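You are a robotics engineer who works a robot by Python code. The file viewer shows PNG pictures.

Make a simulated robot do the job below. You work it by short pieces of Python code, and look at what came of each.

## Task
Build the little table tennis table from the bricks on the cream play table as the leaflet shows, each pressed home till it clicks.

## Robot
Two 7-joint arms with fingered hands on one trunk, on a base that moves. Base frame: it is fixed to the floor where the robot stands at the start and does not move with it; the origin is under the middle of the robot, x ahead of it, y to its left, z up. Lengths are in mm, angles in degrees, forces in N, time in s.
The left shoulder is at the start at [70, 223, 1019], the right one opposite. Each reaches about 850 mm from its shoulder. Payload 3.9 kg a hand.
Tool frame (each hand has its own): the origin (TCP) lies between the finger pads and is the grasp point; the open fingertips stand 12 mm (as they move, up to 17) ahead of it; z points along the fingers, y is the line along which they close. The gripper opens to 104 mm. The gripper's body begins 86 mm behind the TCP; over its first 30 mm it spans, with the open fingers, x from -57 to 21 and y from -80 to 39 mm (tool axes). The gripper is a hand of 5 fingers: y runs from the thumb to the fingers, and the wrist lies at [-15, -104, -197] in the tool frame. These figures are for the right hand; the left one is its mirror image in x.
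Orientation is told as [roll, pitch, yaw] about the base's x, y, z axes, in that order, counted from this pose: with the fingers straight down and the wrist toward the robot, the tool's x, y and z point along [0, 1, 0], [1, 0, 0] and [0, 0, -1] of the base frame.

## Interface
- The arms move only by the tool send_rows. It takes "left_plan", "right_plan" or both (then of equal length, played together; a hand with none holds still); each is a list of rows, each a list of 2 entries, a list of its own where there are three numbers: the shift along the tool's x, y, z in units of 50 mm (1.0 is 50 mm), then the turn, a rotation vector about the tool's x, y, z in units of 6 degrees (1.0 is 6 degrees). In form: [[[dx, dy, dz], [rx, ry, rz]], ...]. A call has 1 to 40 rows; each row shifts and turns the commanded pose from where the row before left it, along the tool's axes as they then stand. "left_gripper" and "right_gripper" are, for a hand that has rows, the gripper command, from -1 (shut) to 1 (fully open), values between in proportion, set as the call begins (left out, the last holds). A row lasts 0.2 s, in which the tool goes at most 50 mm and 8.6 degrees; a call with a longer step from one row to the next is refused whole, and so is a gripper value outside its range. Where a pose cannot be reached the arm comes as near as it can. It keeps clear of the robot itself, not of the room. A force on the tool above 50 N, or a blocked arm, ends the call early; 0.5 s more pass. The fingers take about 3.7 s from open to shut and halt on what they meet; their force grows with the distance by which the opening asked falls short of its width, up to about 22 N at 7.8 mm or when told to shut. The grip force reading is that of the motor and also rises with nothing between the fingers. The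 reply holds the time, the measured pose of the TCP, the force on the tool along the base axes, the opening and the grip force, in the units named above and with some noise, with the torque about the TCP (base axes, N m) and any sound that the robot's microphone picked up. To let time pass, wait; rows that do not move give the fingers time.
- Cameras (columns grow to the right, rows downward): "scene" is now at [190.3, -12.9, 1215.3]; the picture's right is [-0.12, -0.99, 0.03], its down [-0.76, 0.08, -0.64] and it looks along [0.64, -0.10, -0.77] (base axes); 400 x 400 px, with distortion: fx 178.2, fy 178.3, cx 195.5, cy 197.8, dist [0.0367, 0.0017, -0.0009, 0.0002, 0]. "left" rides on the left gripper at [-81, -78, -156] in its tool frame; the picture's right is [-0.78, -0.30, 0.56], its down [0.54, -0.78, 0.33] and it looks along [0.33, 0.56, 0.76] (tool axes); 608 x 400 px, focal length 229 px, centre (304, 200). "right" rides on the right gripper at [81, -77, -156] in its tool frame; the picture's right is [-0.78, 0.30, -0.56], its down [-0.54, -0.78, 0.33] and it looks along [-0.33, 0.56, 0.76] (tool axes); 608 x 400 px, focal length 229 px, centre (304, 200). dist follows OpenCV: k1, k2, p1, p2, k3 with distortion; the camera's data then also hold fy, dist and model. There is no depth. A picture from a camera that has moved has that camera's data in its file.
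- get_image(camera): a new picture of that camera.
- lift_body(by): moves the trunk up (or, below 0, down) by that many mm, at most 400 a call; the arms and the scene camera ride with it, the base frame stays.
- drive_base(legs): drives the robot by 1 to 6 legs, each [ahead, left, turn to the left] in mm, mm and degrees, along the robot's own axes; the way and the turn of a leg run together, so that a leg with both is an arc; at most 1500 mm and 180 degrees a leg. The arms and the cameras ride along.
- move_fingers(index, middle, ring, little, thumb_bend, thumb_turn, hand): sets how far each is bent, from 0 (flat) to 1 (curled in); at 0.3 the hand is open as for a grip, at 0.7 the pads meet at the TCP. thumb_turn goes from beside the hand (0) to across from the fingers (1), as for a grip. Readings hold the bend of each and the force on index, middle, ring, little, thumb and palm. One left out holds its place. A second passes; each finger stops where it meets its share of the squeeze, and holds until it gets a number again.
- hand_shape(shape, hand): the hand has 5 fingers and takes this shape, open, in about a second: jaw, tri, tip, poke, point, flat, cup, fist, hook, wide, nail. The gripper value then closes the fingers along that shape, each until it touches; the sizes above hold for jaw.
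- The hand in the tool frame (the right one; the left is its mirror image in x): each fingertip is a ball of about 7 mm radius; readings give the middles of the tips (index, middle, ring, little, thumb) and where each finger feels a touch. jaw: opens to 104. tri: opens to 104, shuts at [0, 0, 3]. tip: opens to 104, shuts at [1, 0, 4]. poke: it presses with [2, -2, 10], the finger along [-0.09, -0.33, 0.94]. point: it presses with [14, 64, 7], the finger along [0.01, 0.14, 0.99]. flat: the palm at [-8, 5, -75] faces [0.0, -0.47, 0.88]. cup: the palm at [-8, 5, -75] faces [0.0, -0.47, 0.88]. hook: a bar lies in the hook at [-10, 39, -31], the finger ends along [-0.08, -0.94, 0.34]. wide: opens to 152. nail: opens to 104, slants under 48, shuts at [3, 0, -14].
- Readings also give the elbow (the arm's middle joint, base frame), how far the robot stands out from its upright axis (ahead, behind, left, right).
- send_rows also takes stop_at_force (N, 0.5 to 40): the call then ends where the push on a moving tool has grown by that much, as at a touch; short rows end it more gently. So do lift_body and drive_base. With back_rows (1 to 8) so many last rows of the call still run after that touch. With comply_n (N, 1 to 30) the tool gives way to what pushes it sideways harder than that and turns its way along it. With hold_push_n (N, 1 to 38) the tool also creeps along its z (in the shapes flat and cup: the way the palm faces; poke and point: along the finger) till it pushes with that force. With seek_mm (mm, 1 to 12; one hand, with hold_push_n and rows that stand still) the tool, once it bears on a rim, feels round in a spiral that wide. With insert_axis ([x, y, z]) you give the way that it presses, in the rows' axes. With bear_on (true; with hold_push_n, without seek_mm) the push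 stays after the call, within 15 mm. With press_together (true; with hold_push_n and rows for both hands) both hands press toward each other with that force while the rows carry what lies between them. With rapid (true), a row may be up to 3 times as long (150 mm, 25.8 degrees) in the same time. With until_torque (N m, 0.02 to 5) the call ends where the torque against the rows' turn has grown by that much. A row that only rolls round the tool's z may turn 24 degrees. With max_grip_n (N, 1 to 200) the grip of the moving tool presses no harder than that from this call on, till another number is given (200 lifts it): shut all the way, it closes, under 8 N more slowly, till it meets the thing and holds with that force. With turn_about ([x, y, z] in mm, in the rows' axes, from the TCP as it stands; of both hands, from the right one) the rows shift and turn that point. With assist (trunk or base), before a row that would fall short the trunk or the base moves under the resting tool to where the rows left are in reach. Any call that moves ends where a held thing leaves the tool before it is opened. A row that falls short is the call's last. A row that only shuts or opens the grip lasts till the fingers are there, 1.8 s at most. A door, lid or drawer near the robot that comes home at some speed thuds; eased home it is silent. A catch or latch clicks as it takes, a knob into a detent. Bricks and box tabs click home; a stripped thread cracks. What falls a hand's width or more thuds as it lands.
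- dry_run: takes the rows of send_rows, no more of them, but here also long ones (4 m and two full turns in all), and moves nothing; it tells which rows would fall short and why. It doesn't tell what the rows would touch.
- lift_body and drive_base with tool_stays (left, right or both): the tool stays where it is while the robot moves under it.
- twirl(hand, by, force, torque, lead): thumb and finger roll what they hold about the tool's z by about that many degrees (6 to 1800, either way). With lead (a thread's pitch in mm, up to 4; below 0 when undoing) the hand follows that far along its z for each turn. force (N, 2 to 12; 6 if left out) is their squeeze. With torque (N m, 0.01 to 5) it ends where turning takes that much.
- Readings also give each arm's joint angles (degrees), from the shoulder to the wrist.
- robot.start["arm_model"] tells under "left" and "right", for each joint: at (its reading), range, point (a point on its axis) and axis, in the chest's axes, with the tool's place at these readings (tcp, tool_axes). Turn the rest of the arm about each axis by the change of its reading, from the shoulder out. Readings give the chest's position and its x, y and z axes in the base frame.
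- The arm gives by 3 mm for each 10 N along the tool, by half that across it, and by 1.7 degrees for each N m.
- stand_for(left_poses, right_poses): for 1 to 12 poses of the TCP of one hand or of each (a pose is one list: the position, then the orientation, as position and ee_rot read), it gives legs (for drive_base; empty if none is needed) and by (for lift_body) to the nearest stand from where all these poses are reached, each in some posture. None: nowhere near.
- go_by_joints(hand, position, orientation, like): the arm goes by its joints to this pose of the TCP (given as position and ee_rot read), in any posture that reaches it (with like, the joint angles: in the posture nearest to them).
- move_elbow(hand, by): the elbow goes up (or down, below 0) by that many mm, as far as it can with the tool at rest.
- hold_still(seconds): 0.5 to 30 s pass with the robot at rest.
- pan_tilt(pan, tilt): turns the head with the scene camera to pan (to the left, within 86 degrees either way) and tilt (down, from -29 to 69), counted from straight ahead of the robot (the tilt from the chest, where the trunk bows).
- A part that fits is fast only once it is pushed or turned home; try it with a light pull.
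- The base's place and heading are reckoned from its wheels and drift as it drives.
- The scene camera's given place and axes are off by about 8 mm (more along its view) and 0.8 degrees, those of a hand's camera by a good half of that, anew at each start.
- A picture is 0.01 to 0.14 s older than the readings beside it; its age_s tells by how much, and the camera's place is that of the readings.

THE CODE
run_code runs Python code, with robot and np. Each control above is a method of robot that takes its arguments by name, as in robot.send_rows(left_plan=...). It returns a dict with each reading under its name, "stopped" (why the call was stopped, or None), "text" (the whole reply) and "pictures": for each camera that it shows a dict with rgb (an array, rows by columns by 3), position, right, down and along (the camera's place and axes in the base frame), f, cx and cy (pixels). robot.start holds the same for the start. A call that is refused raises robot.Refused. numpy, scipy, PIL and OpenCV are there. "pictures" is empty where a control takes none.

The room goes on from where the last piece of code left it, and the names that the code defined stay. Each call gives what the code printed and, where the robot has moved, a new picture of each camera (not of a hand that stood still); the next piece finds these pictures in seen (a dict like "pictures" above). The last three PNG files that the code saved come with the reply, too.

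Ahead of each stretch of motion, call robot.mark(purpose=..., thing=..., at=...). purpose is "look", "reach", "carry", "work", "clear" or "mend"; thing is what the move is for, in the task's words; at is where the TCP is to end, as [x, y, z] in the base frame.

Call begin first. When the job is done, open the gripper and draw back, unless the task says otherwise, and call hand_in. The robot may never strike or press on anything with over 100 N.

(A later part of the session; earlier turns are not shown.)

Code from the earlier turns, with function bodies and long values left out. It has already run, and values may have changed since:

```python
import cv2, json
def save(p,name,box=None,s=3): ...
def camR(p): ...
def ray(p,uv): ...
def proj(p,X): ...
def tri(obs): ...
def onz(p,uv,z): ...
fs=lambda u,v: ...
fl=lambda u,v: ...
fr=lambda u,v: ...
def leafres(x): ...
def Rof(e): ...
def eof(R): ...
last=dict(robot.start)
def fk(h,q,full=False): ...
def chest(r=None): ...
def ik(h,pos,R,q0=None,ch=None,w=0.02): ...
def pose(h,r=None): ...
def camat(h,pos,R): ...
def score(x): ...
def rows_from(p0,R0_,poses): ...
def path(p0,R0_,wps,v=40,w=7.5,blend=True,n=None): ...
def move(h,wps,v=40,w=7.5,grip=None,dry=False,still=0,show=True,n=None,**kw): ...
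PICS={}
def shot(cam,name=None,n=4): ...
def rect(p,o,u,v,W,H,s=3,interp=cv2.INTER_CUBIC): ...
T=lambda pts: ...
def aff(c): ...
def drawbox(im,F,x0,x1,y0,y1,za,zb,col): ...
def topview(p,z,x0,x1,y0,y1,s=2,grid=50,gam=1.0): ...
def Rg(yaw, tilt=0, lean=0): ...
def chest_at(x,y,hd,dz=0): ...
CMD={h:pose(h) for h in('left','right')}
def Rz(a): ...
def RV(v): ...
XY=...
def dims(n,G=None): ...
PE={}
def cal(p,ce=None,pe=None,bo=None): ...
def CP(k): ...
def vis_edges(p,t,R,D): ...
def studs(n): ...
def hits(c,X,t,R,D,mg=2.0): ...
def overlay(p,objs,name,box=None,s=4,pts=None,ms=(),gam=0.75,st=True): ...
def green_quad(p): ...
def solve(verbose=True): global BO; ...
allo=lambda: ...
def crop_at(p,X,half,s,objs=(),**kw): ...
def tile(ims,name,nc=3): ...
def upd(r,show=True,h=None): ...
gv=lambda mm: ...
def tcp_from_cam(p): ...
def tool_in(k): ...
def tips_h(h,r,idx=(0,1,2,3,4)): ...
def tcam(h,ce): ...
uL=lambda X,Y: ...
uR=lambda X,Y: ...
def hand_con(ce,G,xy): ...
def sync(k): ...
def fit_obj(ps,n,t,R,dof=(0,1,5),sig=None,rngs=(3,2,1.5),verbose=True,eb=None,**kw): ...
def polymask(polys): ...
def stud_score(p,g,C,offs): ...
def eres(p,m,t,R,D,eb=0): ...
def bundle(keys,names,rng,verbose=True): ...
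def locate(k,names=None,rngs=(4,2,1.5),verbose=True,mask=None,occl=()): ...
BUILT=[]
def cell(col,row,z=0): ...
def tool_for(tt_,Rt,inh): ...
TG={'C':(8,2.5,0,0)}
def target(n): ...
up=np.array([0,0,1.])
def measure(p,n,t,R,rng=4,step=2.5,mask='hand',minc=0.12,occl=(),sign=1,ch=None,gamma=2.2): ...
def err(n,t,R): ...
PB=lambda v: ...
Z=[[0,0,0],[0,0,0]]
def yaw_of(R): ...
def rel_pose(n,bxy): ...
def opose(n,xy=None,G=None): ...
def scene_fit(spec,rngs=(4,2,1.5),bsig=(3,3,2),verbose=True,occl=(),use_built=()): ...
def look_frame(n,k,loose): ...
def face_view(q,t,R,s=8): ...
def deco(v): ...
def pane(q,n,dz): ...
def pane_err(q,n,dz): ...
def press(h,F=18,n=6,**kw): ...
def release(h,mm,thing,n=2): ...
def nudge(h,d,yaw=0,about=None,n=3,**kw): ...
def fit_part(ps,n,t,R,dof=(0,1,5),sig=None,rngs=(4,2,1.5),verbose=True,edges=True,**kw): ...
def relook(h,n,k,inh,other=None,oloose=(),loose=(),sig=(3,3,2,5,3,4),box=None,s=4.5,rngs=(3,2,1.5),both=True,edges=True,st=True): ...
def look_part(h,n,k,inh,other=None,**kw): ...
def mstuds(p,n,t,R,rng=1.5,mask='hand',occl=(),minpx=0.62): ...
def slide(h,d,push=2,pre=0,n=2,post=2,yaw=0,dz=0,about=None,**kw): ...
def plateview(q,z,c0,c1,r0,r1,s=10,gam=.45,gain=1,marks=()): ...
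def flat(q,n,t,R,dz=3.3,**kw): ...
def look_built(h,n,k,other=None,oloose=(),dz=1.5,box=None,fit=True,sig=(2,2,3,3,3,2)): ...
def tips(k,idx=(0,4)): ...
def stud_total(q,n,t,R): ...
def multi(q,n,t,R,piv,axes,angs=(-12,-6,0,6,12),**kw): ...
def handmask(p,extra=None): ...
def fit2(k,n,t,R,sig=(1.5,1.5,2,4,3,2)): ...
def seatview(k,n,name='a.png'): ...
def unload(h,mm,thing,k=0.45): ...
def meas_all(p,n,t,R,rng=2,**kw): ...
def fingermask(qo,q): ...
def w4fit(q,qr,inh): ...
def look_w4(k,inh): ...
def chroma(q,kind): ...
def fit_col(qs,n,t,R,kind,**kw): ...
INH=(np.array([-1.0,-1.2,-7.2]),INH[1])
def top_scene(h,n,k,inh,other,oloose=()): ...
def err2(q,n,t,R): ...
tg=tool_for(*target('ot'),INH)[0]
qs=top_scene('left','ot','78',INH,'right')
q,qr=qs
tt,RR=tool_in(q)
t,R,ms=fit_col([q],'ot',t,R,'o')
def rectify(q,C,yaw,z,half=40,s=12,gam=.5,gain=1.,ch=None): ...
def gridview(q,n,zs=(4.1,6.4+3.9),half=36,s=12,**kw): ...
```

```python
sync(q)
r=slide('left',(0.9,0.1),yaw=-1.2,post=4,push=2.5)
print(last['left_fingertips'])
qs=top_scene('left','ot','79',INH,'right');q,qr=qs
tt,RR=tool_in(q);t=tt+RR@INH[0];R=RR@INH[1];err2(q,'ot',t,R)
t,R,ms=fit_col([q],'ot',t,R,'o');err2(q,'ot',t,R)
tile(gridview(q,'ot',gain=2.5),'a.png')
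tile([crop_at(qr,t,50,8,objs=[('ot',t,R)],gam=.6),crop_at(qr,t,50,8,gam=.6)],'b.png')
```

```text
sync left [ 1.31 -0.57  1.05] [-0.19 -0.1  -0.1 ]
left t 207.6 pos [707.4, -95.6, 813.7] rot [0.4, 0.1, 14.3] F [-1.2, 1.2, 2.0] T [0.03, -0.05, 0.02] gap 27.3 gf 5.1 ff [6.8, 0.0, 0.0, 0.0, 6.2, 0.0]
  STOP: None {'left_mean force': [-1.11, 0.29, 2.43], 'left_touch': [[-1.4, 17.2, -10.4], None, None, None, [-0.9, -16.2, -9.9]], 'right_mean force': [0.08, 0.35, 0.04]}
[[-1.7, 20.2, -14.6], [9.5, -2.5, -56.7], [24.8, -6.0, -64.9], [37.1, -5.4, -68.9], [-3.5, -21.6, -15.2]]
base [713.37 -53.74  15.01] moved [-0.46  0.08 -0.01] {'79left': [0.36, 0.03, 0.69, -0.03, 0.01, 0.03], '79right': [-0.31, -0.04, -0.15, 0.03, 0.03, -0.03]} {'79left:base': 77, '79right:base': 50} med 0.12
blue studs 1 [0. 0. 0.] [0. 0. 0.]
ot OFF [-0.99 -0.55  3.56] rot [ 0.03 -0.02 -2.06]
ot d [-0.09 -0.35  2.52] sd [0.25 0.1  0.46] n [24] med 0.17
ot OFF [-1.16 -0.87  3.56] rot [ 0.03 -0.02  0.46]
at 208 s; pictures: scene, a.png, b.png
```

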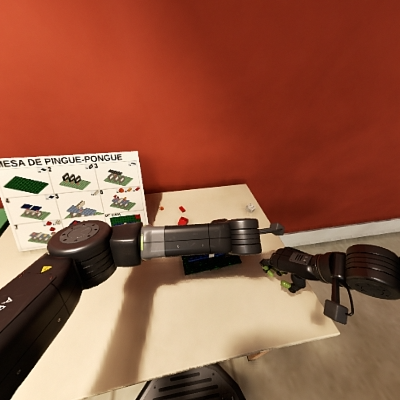

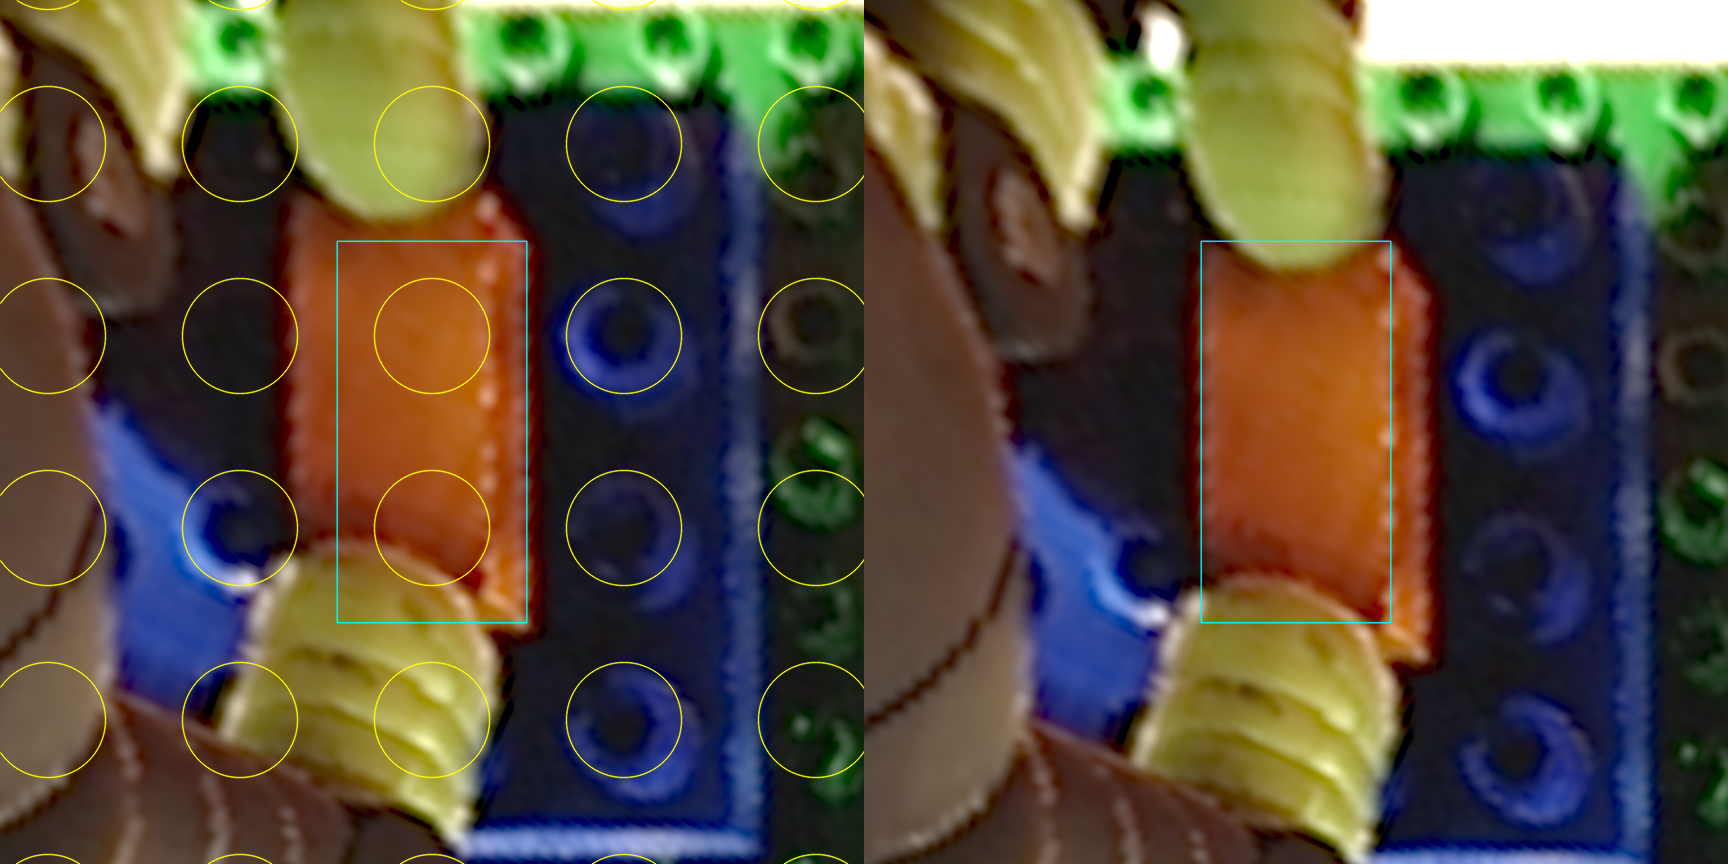

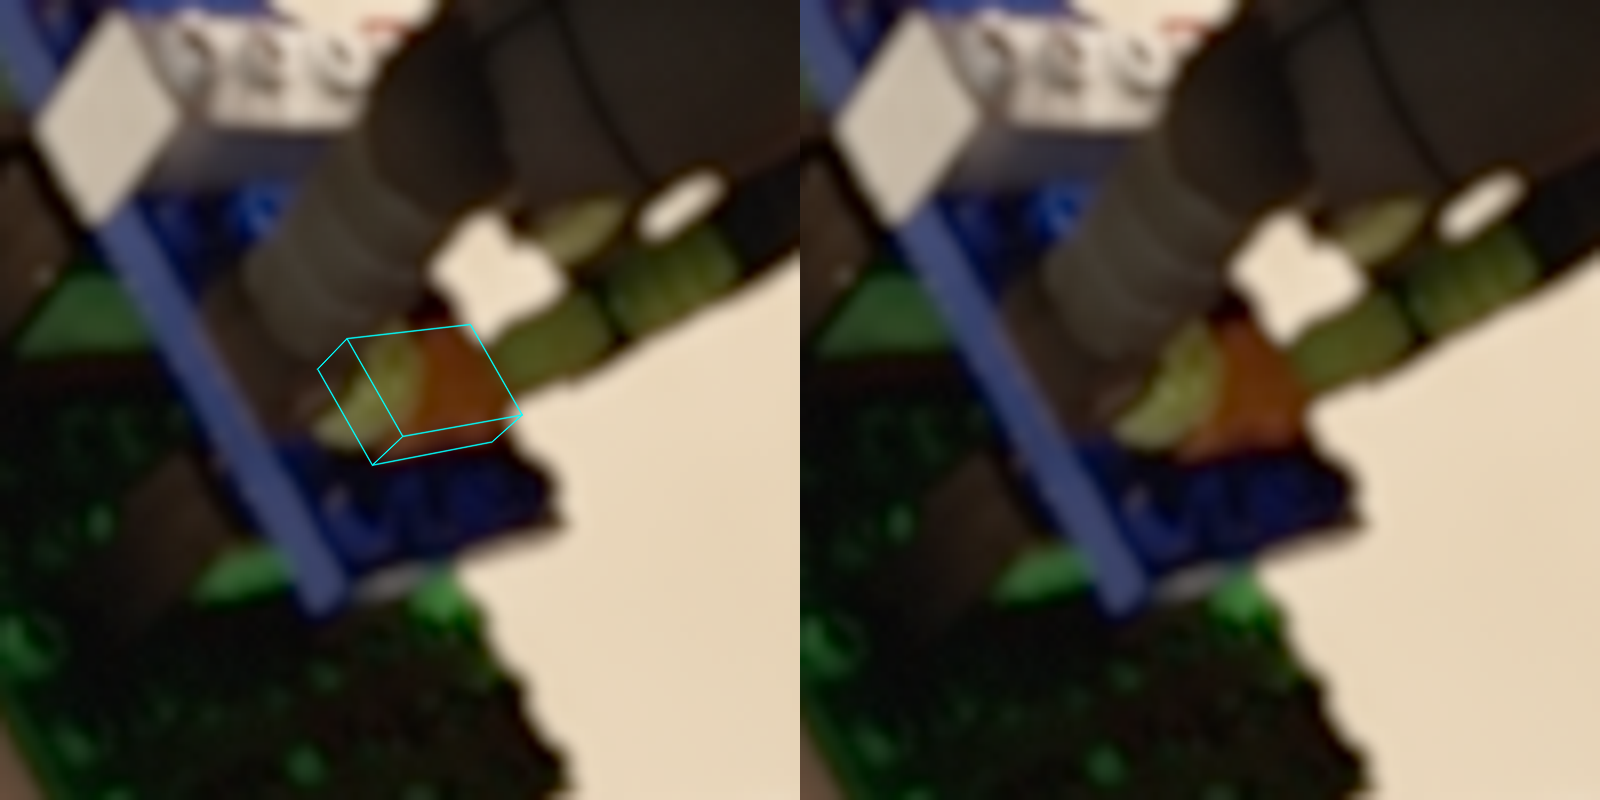

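```python
sync(q)
r=slide('left',(0.6,0.7),post=4,push=3)
print(last['left_fingertips'])
qs=top_scene('left','ot','80',INH,'right');q,qr=qs
tt,RR=tool_in(q);t=tt+RR@INH[0];R=RR@INH[1];err2(q,'ot',t,R)
t,R,ms=fit_col([q],'ot',t,R,'o');err2(q,'ot',t,R)
tile(gridview(q,'ot',gain=2.5),'a.png')
tile([crop_at(qr,t,50,8,objs=[('ot',t,R)],gam=.6),crop_at(qr,t,50,8,gam=.6)],'b.png')
```

```text
sync left [ 0.97 -0.43  0.94] [-0.25 -0.04 -0.03]
left t 209.2 pos [708.2, -95.9, 815.0] rot [0.4, 0.1, 14.2] F [-0.2, 0.6, 4.4] T [0.03, -0.03, -0.04] gap 27.3 gf 4.8 ff [8.0, 0.1, 0.0, 0.0, 8.5, 0.0]
  STOP: None {'left_mean force': [-0.23, -0.98, 2.51], 'left_touch': [[-2.0, 16.9, -9.7], None, None, None, [-1.0, -16.9, -8.9]], 'right_mean force': [-0.2, 0.1, 0.07]}
[[-1.7, 20.2, -14.6], [9.5, -2.5, -56.7], [24.8, -6.0, -64.9], [37.1, -5.4, -68.9], [-3.5, -21.6, -15.2]]
base [714.25 -53.03  15.07] moved [0.88 0.71 0.05] {'80left': [-0.17, -0.12, 0.56, -0.03, 0.03, 0.03], '80right': [0.07, 0.04, -0.12, 0.02, 0.01, -0.03]} {'80left:base': 72, '80right:base': 50} med 0.15
blue studs 2 [0. 0. 0.] [0.66 0.01 0.  ]
ot OFF [-0.99 -0.39  3.4 ] rot [-0.   -0.05 -2.12]
ot d [-0.04 -0.37  2.42] sd [0.25 0.1  0.49] n [26] med 0.27
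ot OFF [-1.12 -0.73  3.4 ] rot [-0.   -0.05  0.3 ]
at 209 s; pictures: scene, a.png, b.png
```

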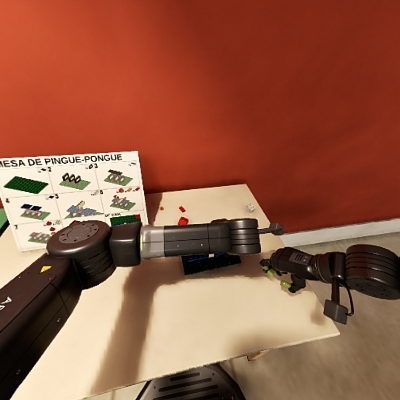

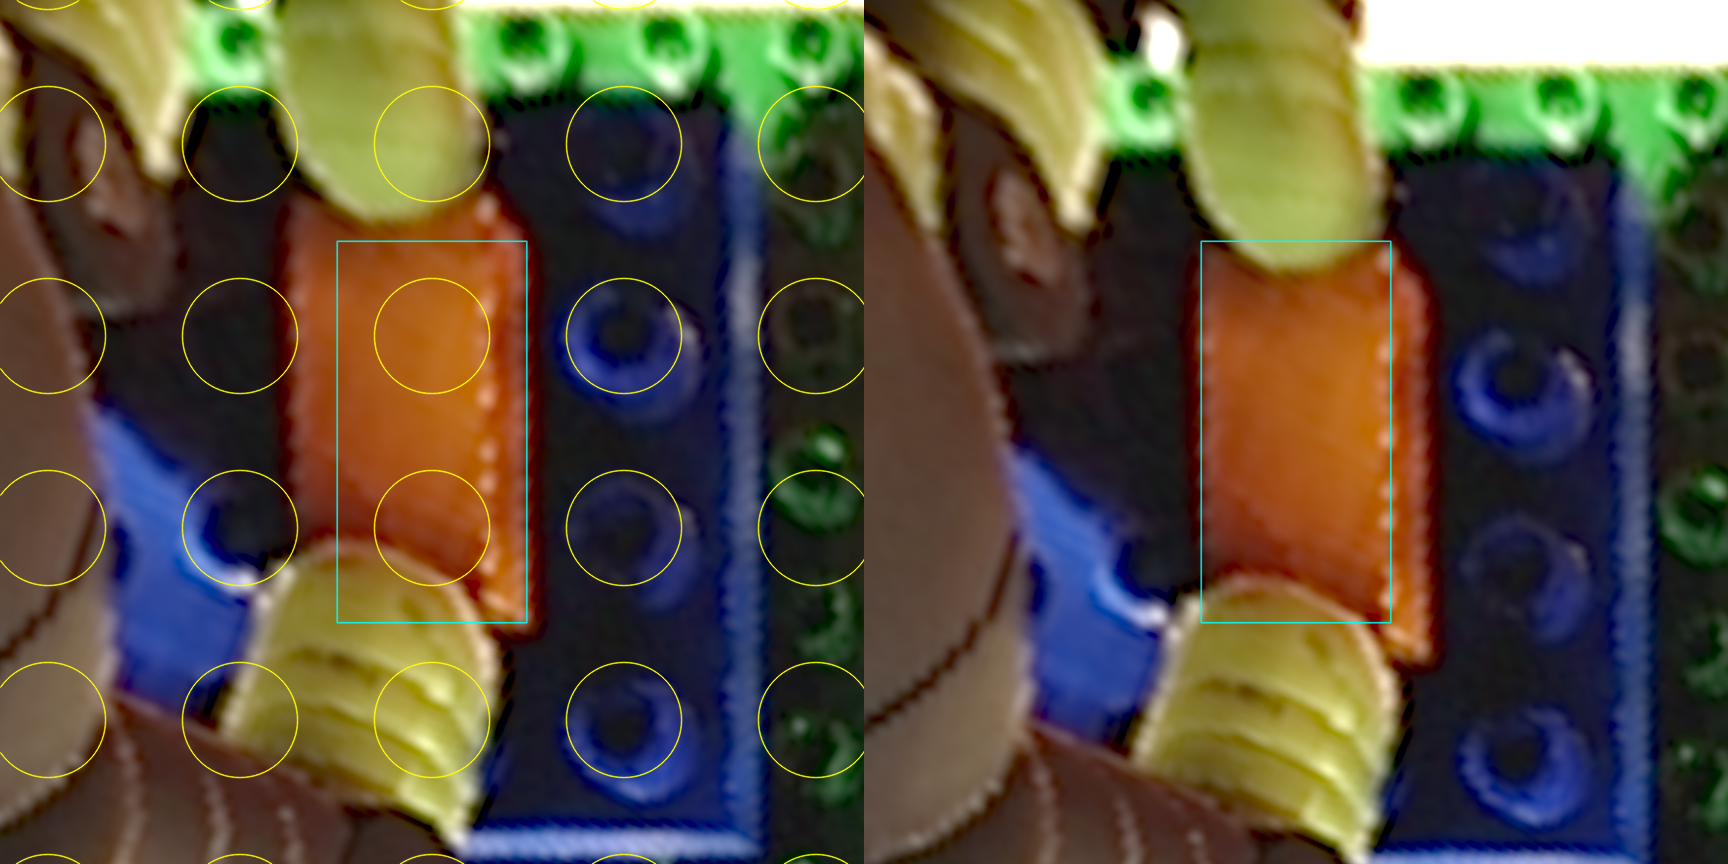

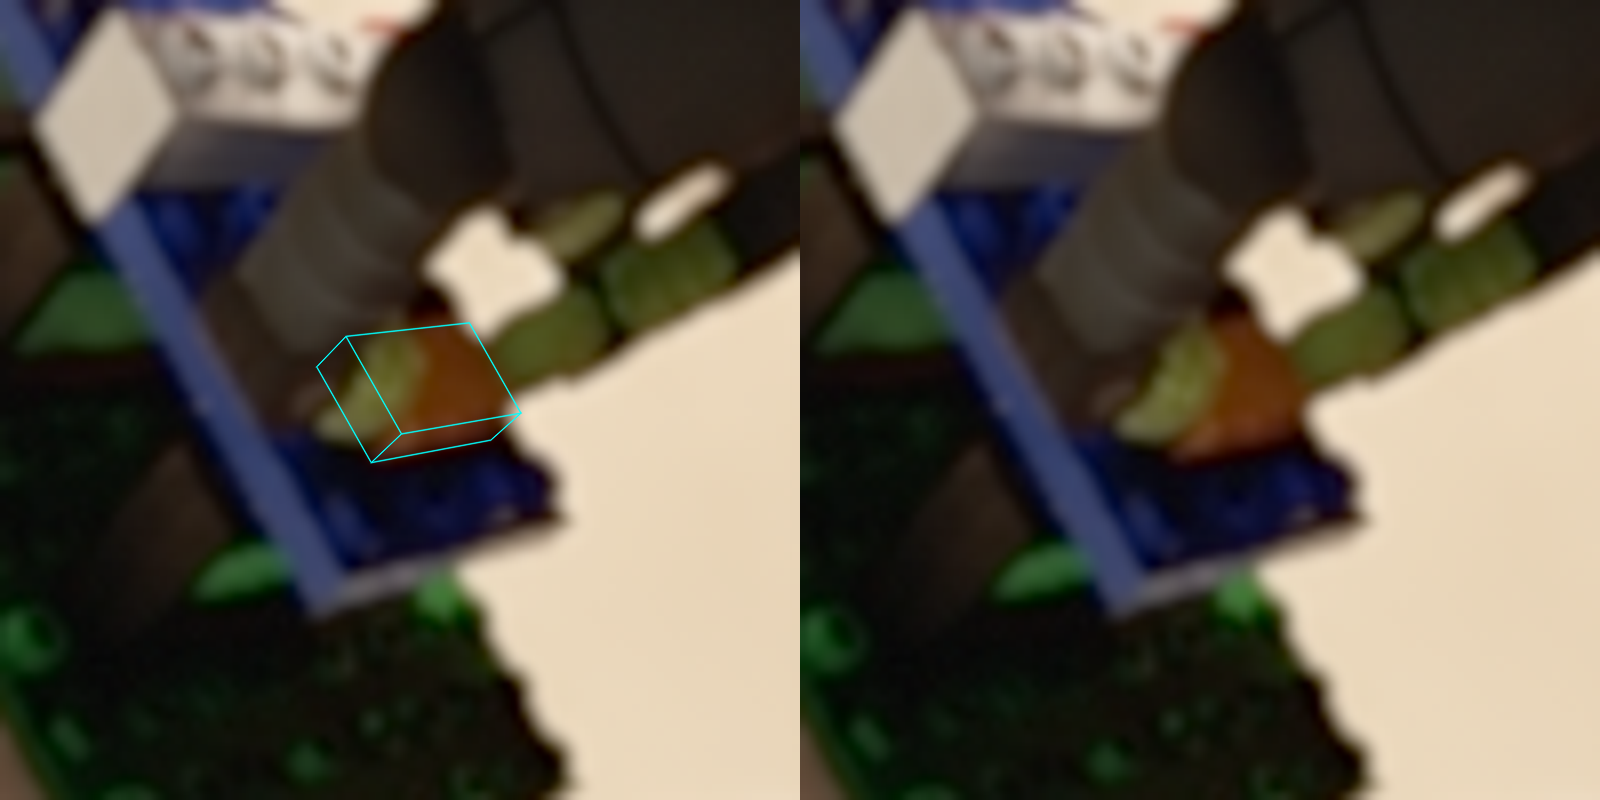

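```python
sync(q)
last['left_ft_force'][2]=3.0
unload('left',35,'orange tile (bat)',k=0.45)
p0,R0=CMD['left']
robot.mark(purpose='reach',thing='orange tile (bat)',at=(p0+up*10).tolist())
move('left',[(p0+up*11+PB([-0.3,-0.3,0]),R0)],n=2)
upd(robot.send_rows(left_plan=[Z],left_gripper=gv(4),max_grip_n=200),h='left')
print(last['left_fingertips'])
qs=top_scene('left','ot','81',None,'right');q,qr=qs
tile(gridview(q,'ot',gain=2.5),'a.png')
tg,Rt=target('ot')
tile([crop_at(qr,t,50,8,objs=[('ot',tg+up*3.0,Rt),('b2',*opose('b2'))],gam=.6,st=False),crop_at(qr,t,50,8,gam=.6)],'b.png')
```

```text
sync left [ 1.05  0.73 -0.52] [-0.28 -0.07  0.05]
left t 210.7 pos [708.2, -95.6, 815.0] rot [0.4, 0.1, 14.2] F [0.6, 0.1, 3.6] T [0.0, 0.0, -0.01] gap 35.8 gf 0.0 ff [2.0, 0.1, 0.0, 0.0, 1.6, 0.0]
  STOP: None {'left_mean force': [-0.24, -0.04, 3.26], 'left_touch': [[-4.3, 21.2, -7.2], None, None, None, [-1.1, -26.1, -7.1]], 'right_mean force': [-0.07, -0.22, 0.23]}
left t 211.6 pos [706.0, -95.1, 825.1] rot [0.4, 0.2, 14.2] F [-0.3, 0.8, -0.2] T [0.0, 0.01, 0.02] gap 35.0 gf 0.1 ff [0.0, 0.1, 0.0, 0.0, 0.0, 0.0]
left t 213.7 pos [706.1, -95.0, 825.1] rot [0.4, 0.2, 14.2] F [-0.1, 0.2, -0.1] T [0.0, 0.0, -0.01] gap 5.6 gf 0.1 ff [0.1, 0.1, 0.0, 0.0, 0.0, 0.0]
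  STOP: None {'left_mean force': [0.24, 0.04, 0.04], 'right_mean force': [-0.04, 0.07, -0.09]}
[[-4.0, 8.6, -13.4], [8.6, -3.9, -47.0], [24.8, -6.9, -54.6], [36.4, -7.9, -62.5], [-3.4, -10.3, -15.1]]
base [713.88 -53.11  15.08] moved [-0.38 -0.08  0.01] {'81left': [0.25, 0.11, 0.31, -0.01, -0.0, 0.02], '81right': [-0.2, -0.1, -0.22, 0.02, 0.03, -0.03]} {'81left:base': 78, '81right:base': 49} med 0.13
blue studs 3 [-1.78 -1.18  0.  ] [0.13 0.13 0.  ]
at 214 s; pictures: scene, left, a.png, b.png
```

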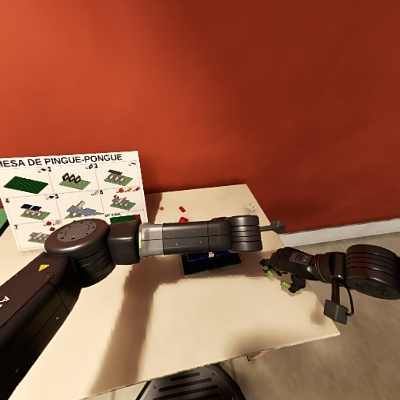

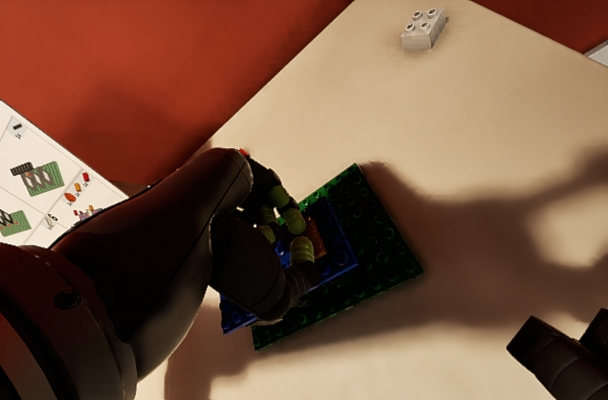

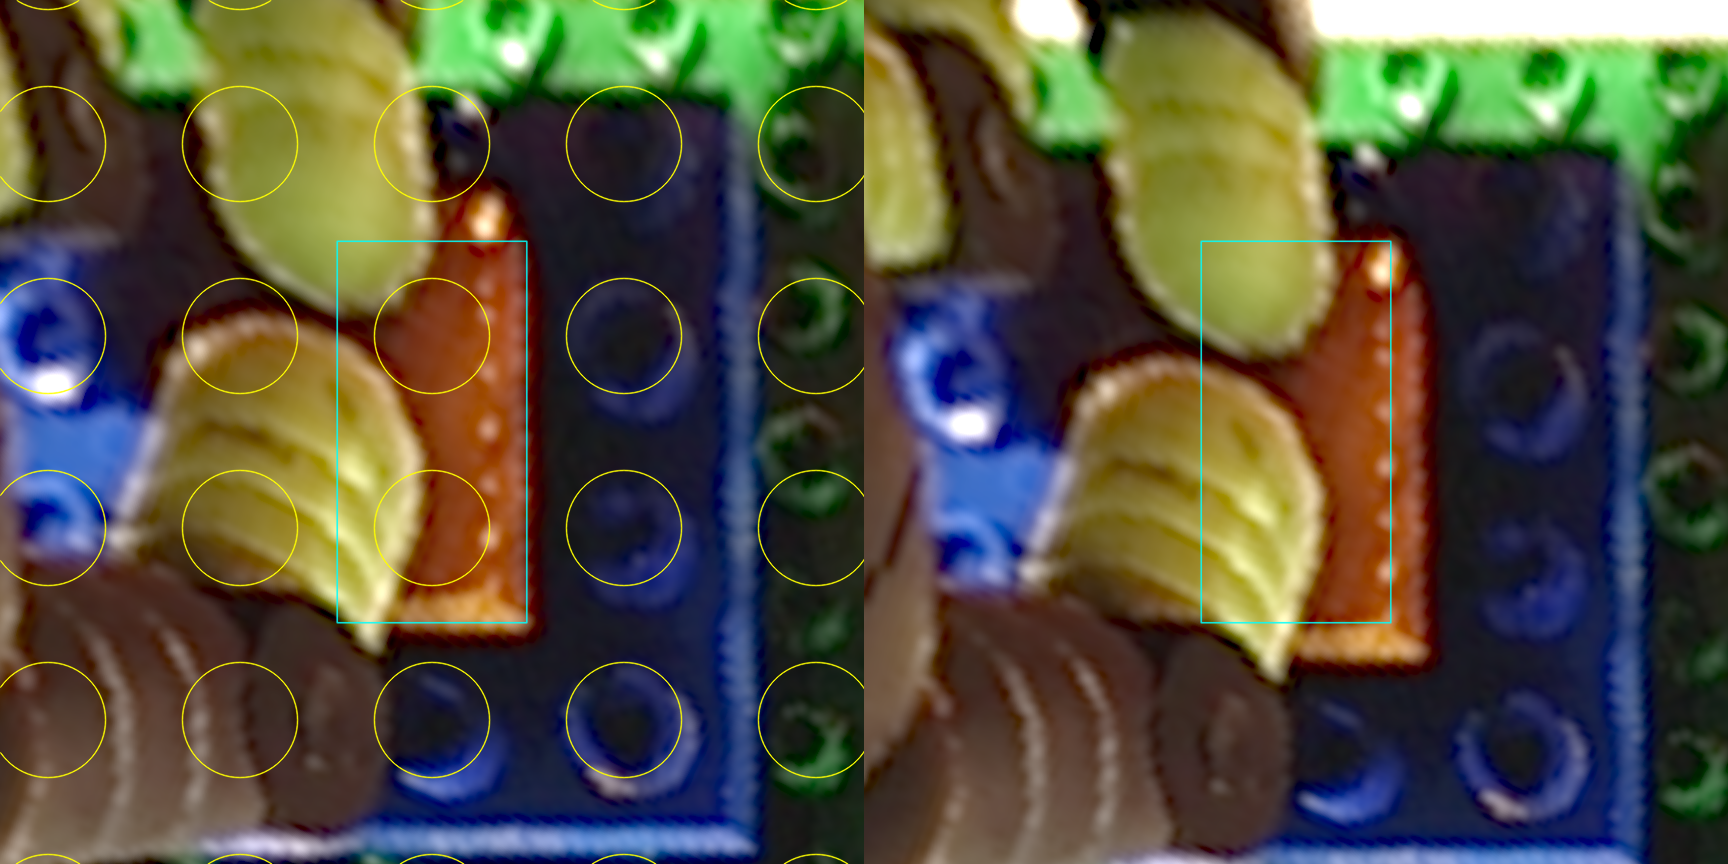

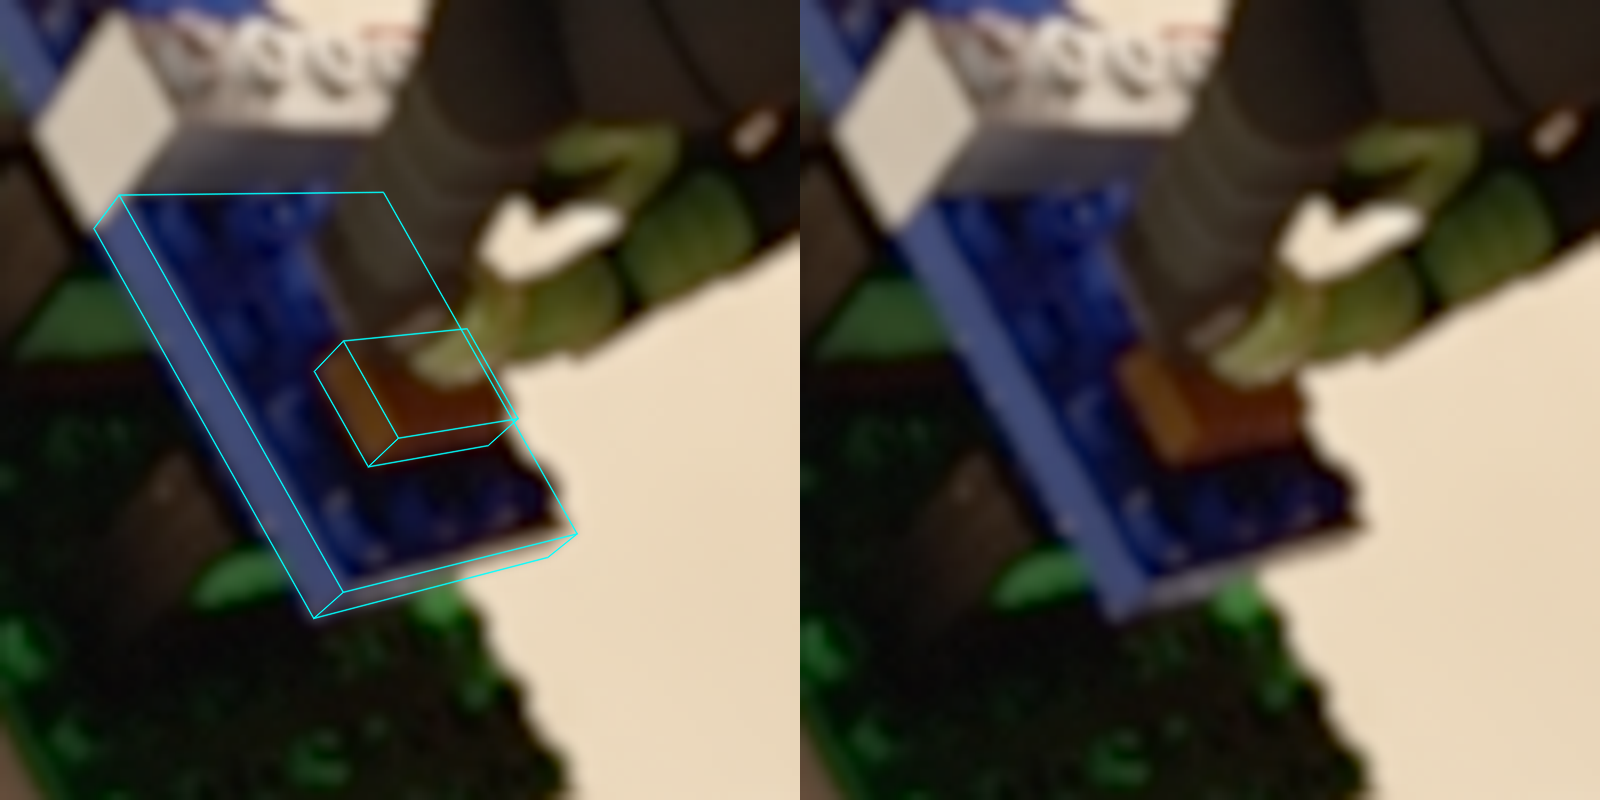

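```python
(a,_),(b,_)=tips(q);B=Rz(XY['base'][2]);print(B.T@(a-tg),B.T@(b-tg),B.T@(tool_in(q)[0]-tg))
tile([crop_at(q,t,50,8,pts=tips(q),gam=.6),crop_at(qr,t,50,8,pts=tips(q),gam=.6)],'b.png')
```

```text
[ 7.9  -2.56 21.57] [-10.98  -1.69  23.35] [-0.7   1.61  7.22]
at 214 s; pictures: b.png
```

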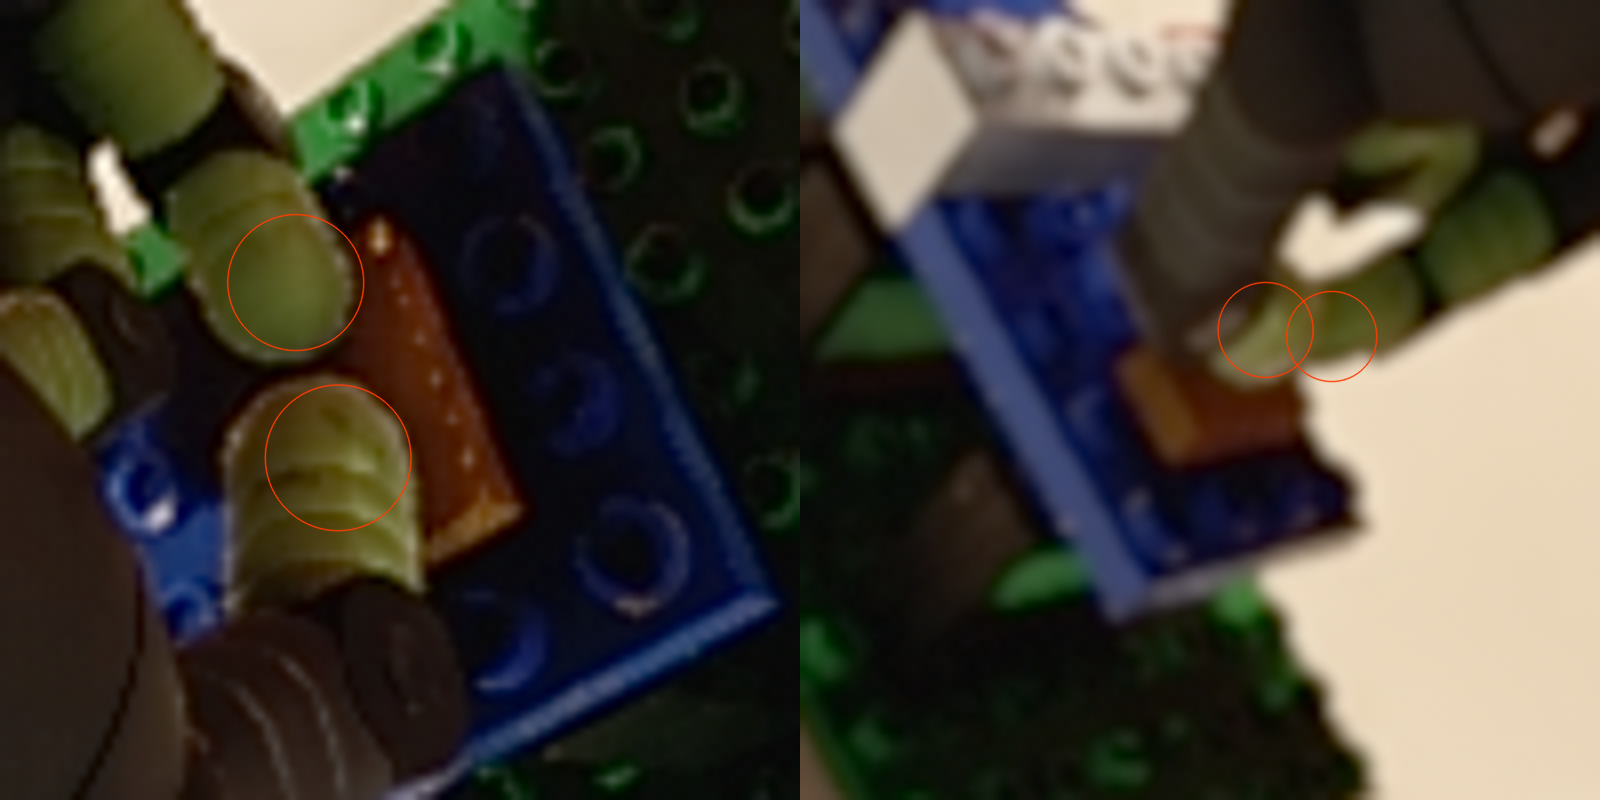

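```python
sync(q)
robot.mark(purpose='work',thing='orange tile (bat)',at=(CMD['left'][0]-up*8).tolist())
r=slide('left',(0.3,1.2),dz=-3,n=1,post=2,push=4)
r=press('left',14,6)
print(last['left_fingertips'])
qs=top_scene('left','ot','82',None,'right');q,qr=qs
tile(gridview(q,'ot',zs=(4.1,7.0),gain=2.5),'a.png')
tg,Rt=target('ot')
tile([crop_at(qr,t,50,8,objs=[('ot',tg+up*.6,Rt),('b2',*opose('b2'))],gam=.6,st=False),crop_at(qr,t,50,8,gam=.6)],'b.png')
print(B.T@(tool_in(q)[0]-tg))
```

```text
sync left [-1.3   1.01  1.04] [ 0.01  0.16 -0.01]
left t 214.7 pos [706.4, -93.3, 819.4] rot [0.4, 0.1, 14.3] F [0.5, -0.4, 4.2] T [-0.01, 0.0, 0.0] gap 5.3 gf 0.1 ff [2.2, 0.0, 0.0, 0.0, 1.5, 0.1]
  STOP: None {'left_mean force': [-0.08, 0.11, 2.05], 'left_touch': [[-6.0, 12.4, -7.5], None, None, None, [-1.7, -9.7, -8.3]], 'right_mean force': [0.19, -0.01, 0.12]}
left t 216.2 pos [708.3, -93.2, 815.9] rot [0.0, -0.4, 14.4] F [-0.3, 2.2, 14.9] T [-0.05, -0.15, 0.06] gap 4.8 gf 0.1 ff [11.3, 0.0, 0.1, 0.0, 3.6, 0.1]
  STOP: None {'left_mean force': [-0.17, 0.51, 10.21], 'left_touch': [[-6.7, 11.1, -7.0], None, None, None, [-1.5, -7.0, -7.7]], 'right_mean force': [0.02, -0.01, -0.05], 'heard': 'click'}
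[[-3.9, 8.4, -13.7], [8.6, -3.9, -47.0], [24.8, -6.9, -54.6], [36.4, -7.9, -62.5], [-1.7, -9.8, -15.5]]
base [714.28 -52.98  14.99] moved [ 0.41  0.13 -0.08] {'82left': [-0.12, 0.58, 0.28, -0.0, 0.06, 0.05], '82right': [0.08, -0.6, 0.29, 0.04, -0.01, -0.08]} {'82left:base': 83, '82right:base': 48} med 0.1
blue studs 3 [-0.35  0.34  0.  ] [0.33 0.2  0.  ]
[ 0.05  2.22 -1.02]
at 216 s; pictures: scene, left, a.png, b.png
```

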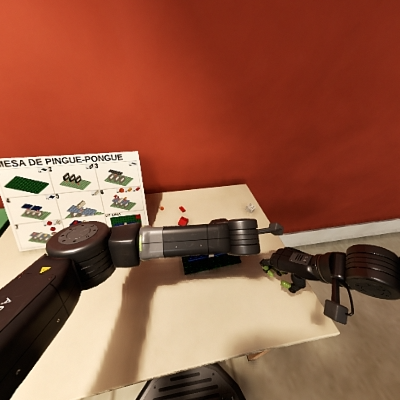

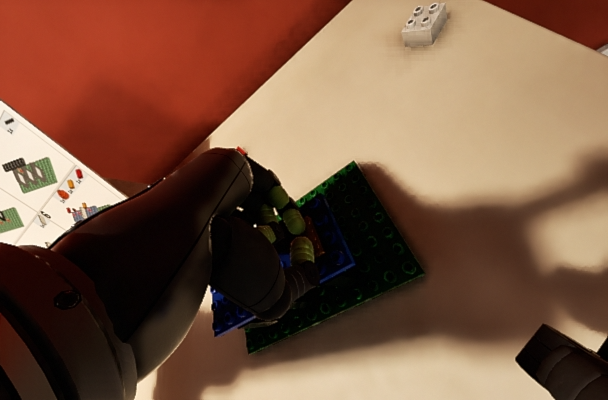

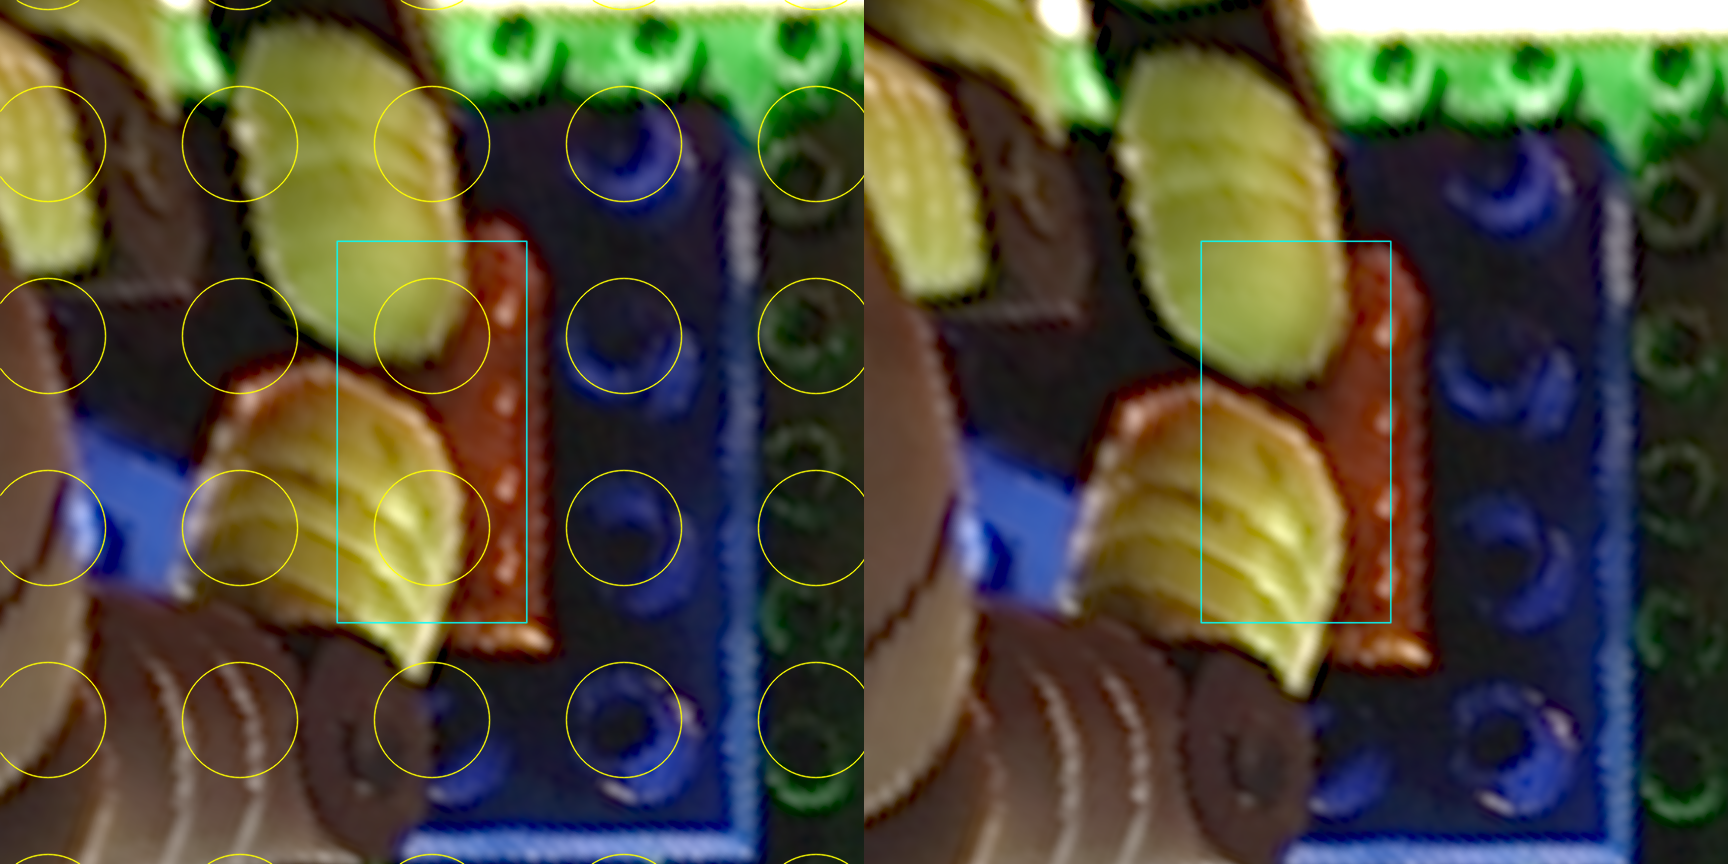

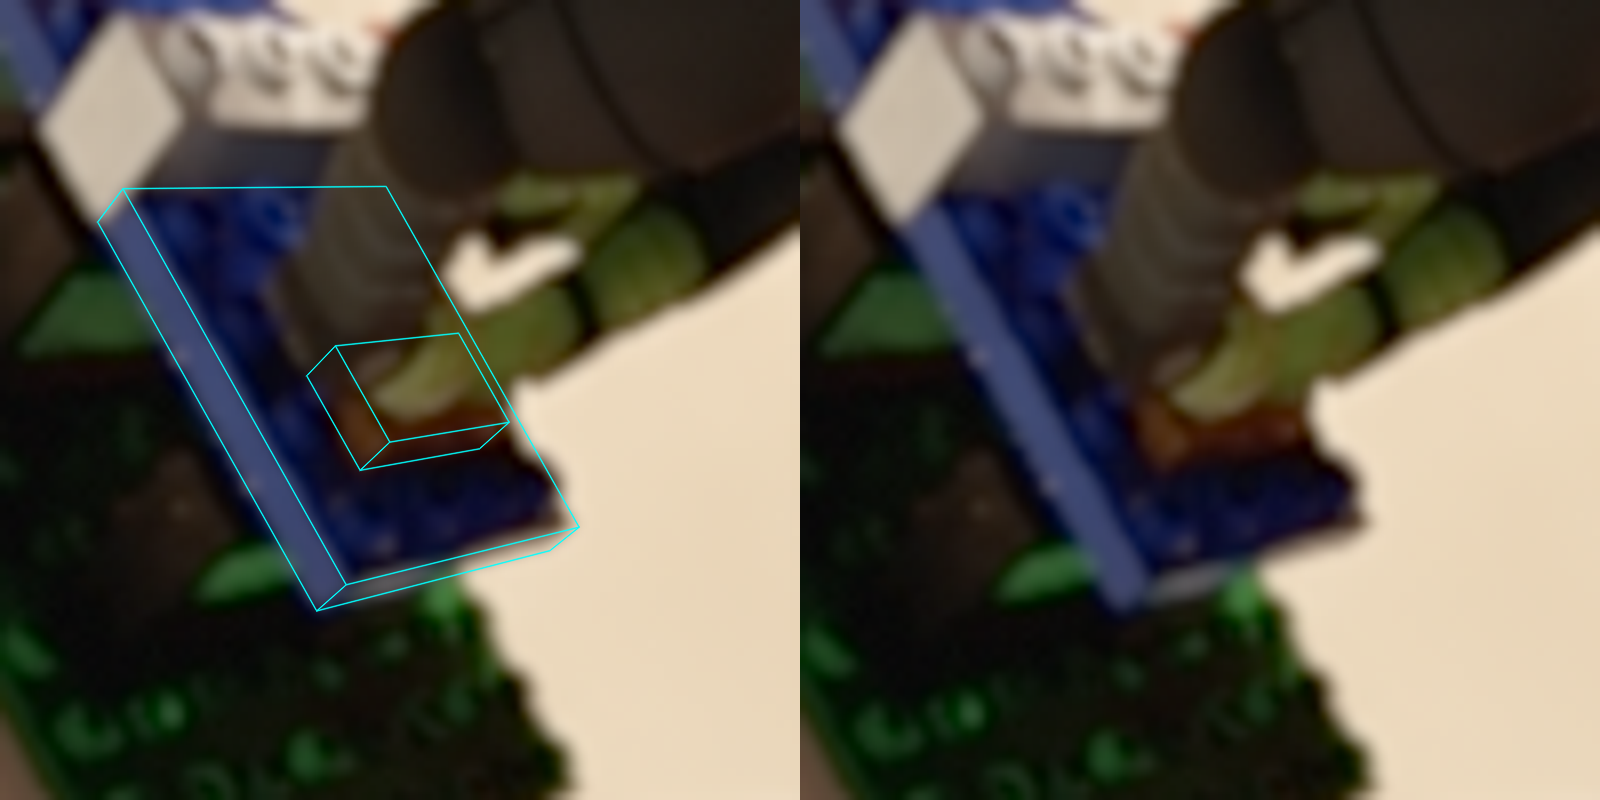

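```python
BUILT.append('ot')
X=np.array([906,145,765.])
c=[]
for k,p in PICS.items():
    try:
        qq=CP(k)
    except Exception as e:
        continue
    d=(X-qq['position'])@qq['along']
    if d<50:continue
    u=proj(qq,X)[0];H,W=qq['rgb'].shape[:2]
    if 10<u[0]<W-10 and 10<u[1]<H-10:
        pt=qq['rgb'][int(u[1])-8:int(u[1])+9,int(u[0])-8:int(u[0])+9]
        if np.median(pt.sum(2))>350:c.append((round(d),k,u.round().tolist(),k in PE))
c.sort();print(c[:40])
ks=[x[1] for x in c[:9]]
tile([crop_at(CP(k),X,50,6,pts=[(X,8)],gam=.9) for k in ks],'a.png')
```

```text
[(304, '18right', [265.0, 28.0], True), (306, '14right', [263.0, 31.0], True), (306, '16right', [262.0, 29.0], True), (306, '17right', [264.0, 30.0], True), (307, '15right', [263.0, 32.0], True), (309, '58right', [235.0, 23.0], True), (309, '59right', [234.0, 23.0], True), (312, '13right', [257.0, 35.0], True), (316, '57right', [233.0, 27.0], True), (322, '24right', [293.0, 59.0], True), (322, '26right', [296.0, 58.0], True), (323, '25right', [295.0, 59.0], True), (326, '21right', [289.0, 62.0], True), (327, '23right', [299.0, 63.0], True), (329, '22right', [297.0, 63.0], True), (337, '66right', [287.0, 65.0], True), (341, '67right', [287.0, 69.0], True), (346, '65right', [282.0, 72.0], True), (378, '34left', [168.0, 162.0], True), (378, '35left', [168.0, 162.0], True), (382, '33left', [172.0, 165.0], True), (388, '29left', [183.0, 162.0], True), (389, '30left', [184.0, 162.0], True), (426, 'leaf1', [521.0, 101.0], False), (459, '49right', [368.0, 30.0], True), (459, '50right', [368.0, 31.0], True), (468, '51right', [363.0, 35.0], True), (468, '52right', [363.0, 35.0], True), (476, '4right', [131.0, 86.0], True), (478, '42right', [359.0, 38.0], True), (479, '27right', [359.0, 38.0], True), (479, '32right',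 [359.0, 40.0], False), (483, '68right', [348.0, 34.0], True), (564, '3right', [153.0, 11.0], True), (594, '0left', [295.0, 124.0], True), (767, '4scene', [161.0, 208.0], True), (768, '44scene', [161.0, 208.0], False), (768, '5scene', [161.0, 208.0], False), (768, '6scene', [161.0, 208.0], False), (768, '7scene', [161.0, 208.0], False)]
at 216 s; pictures: a.png
```

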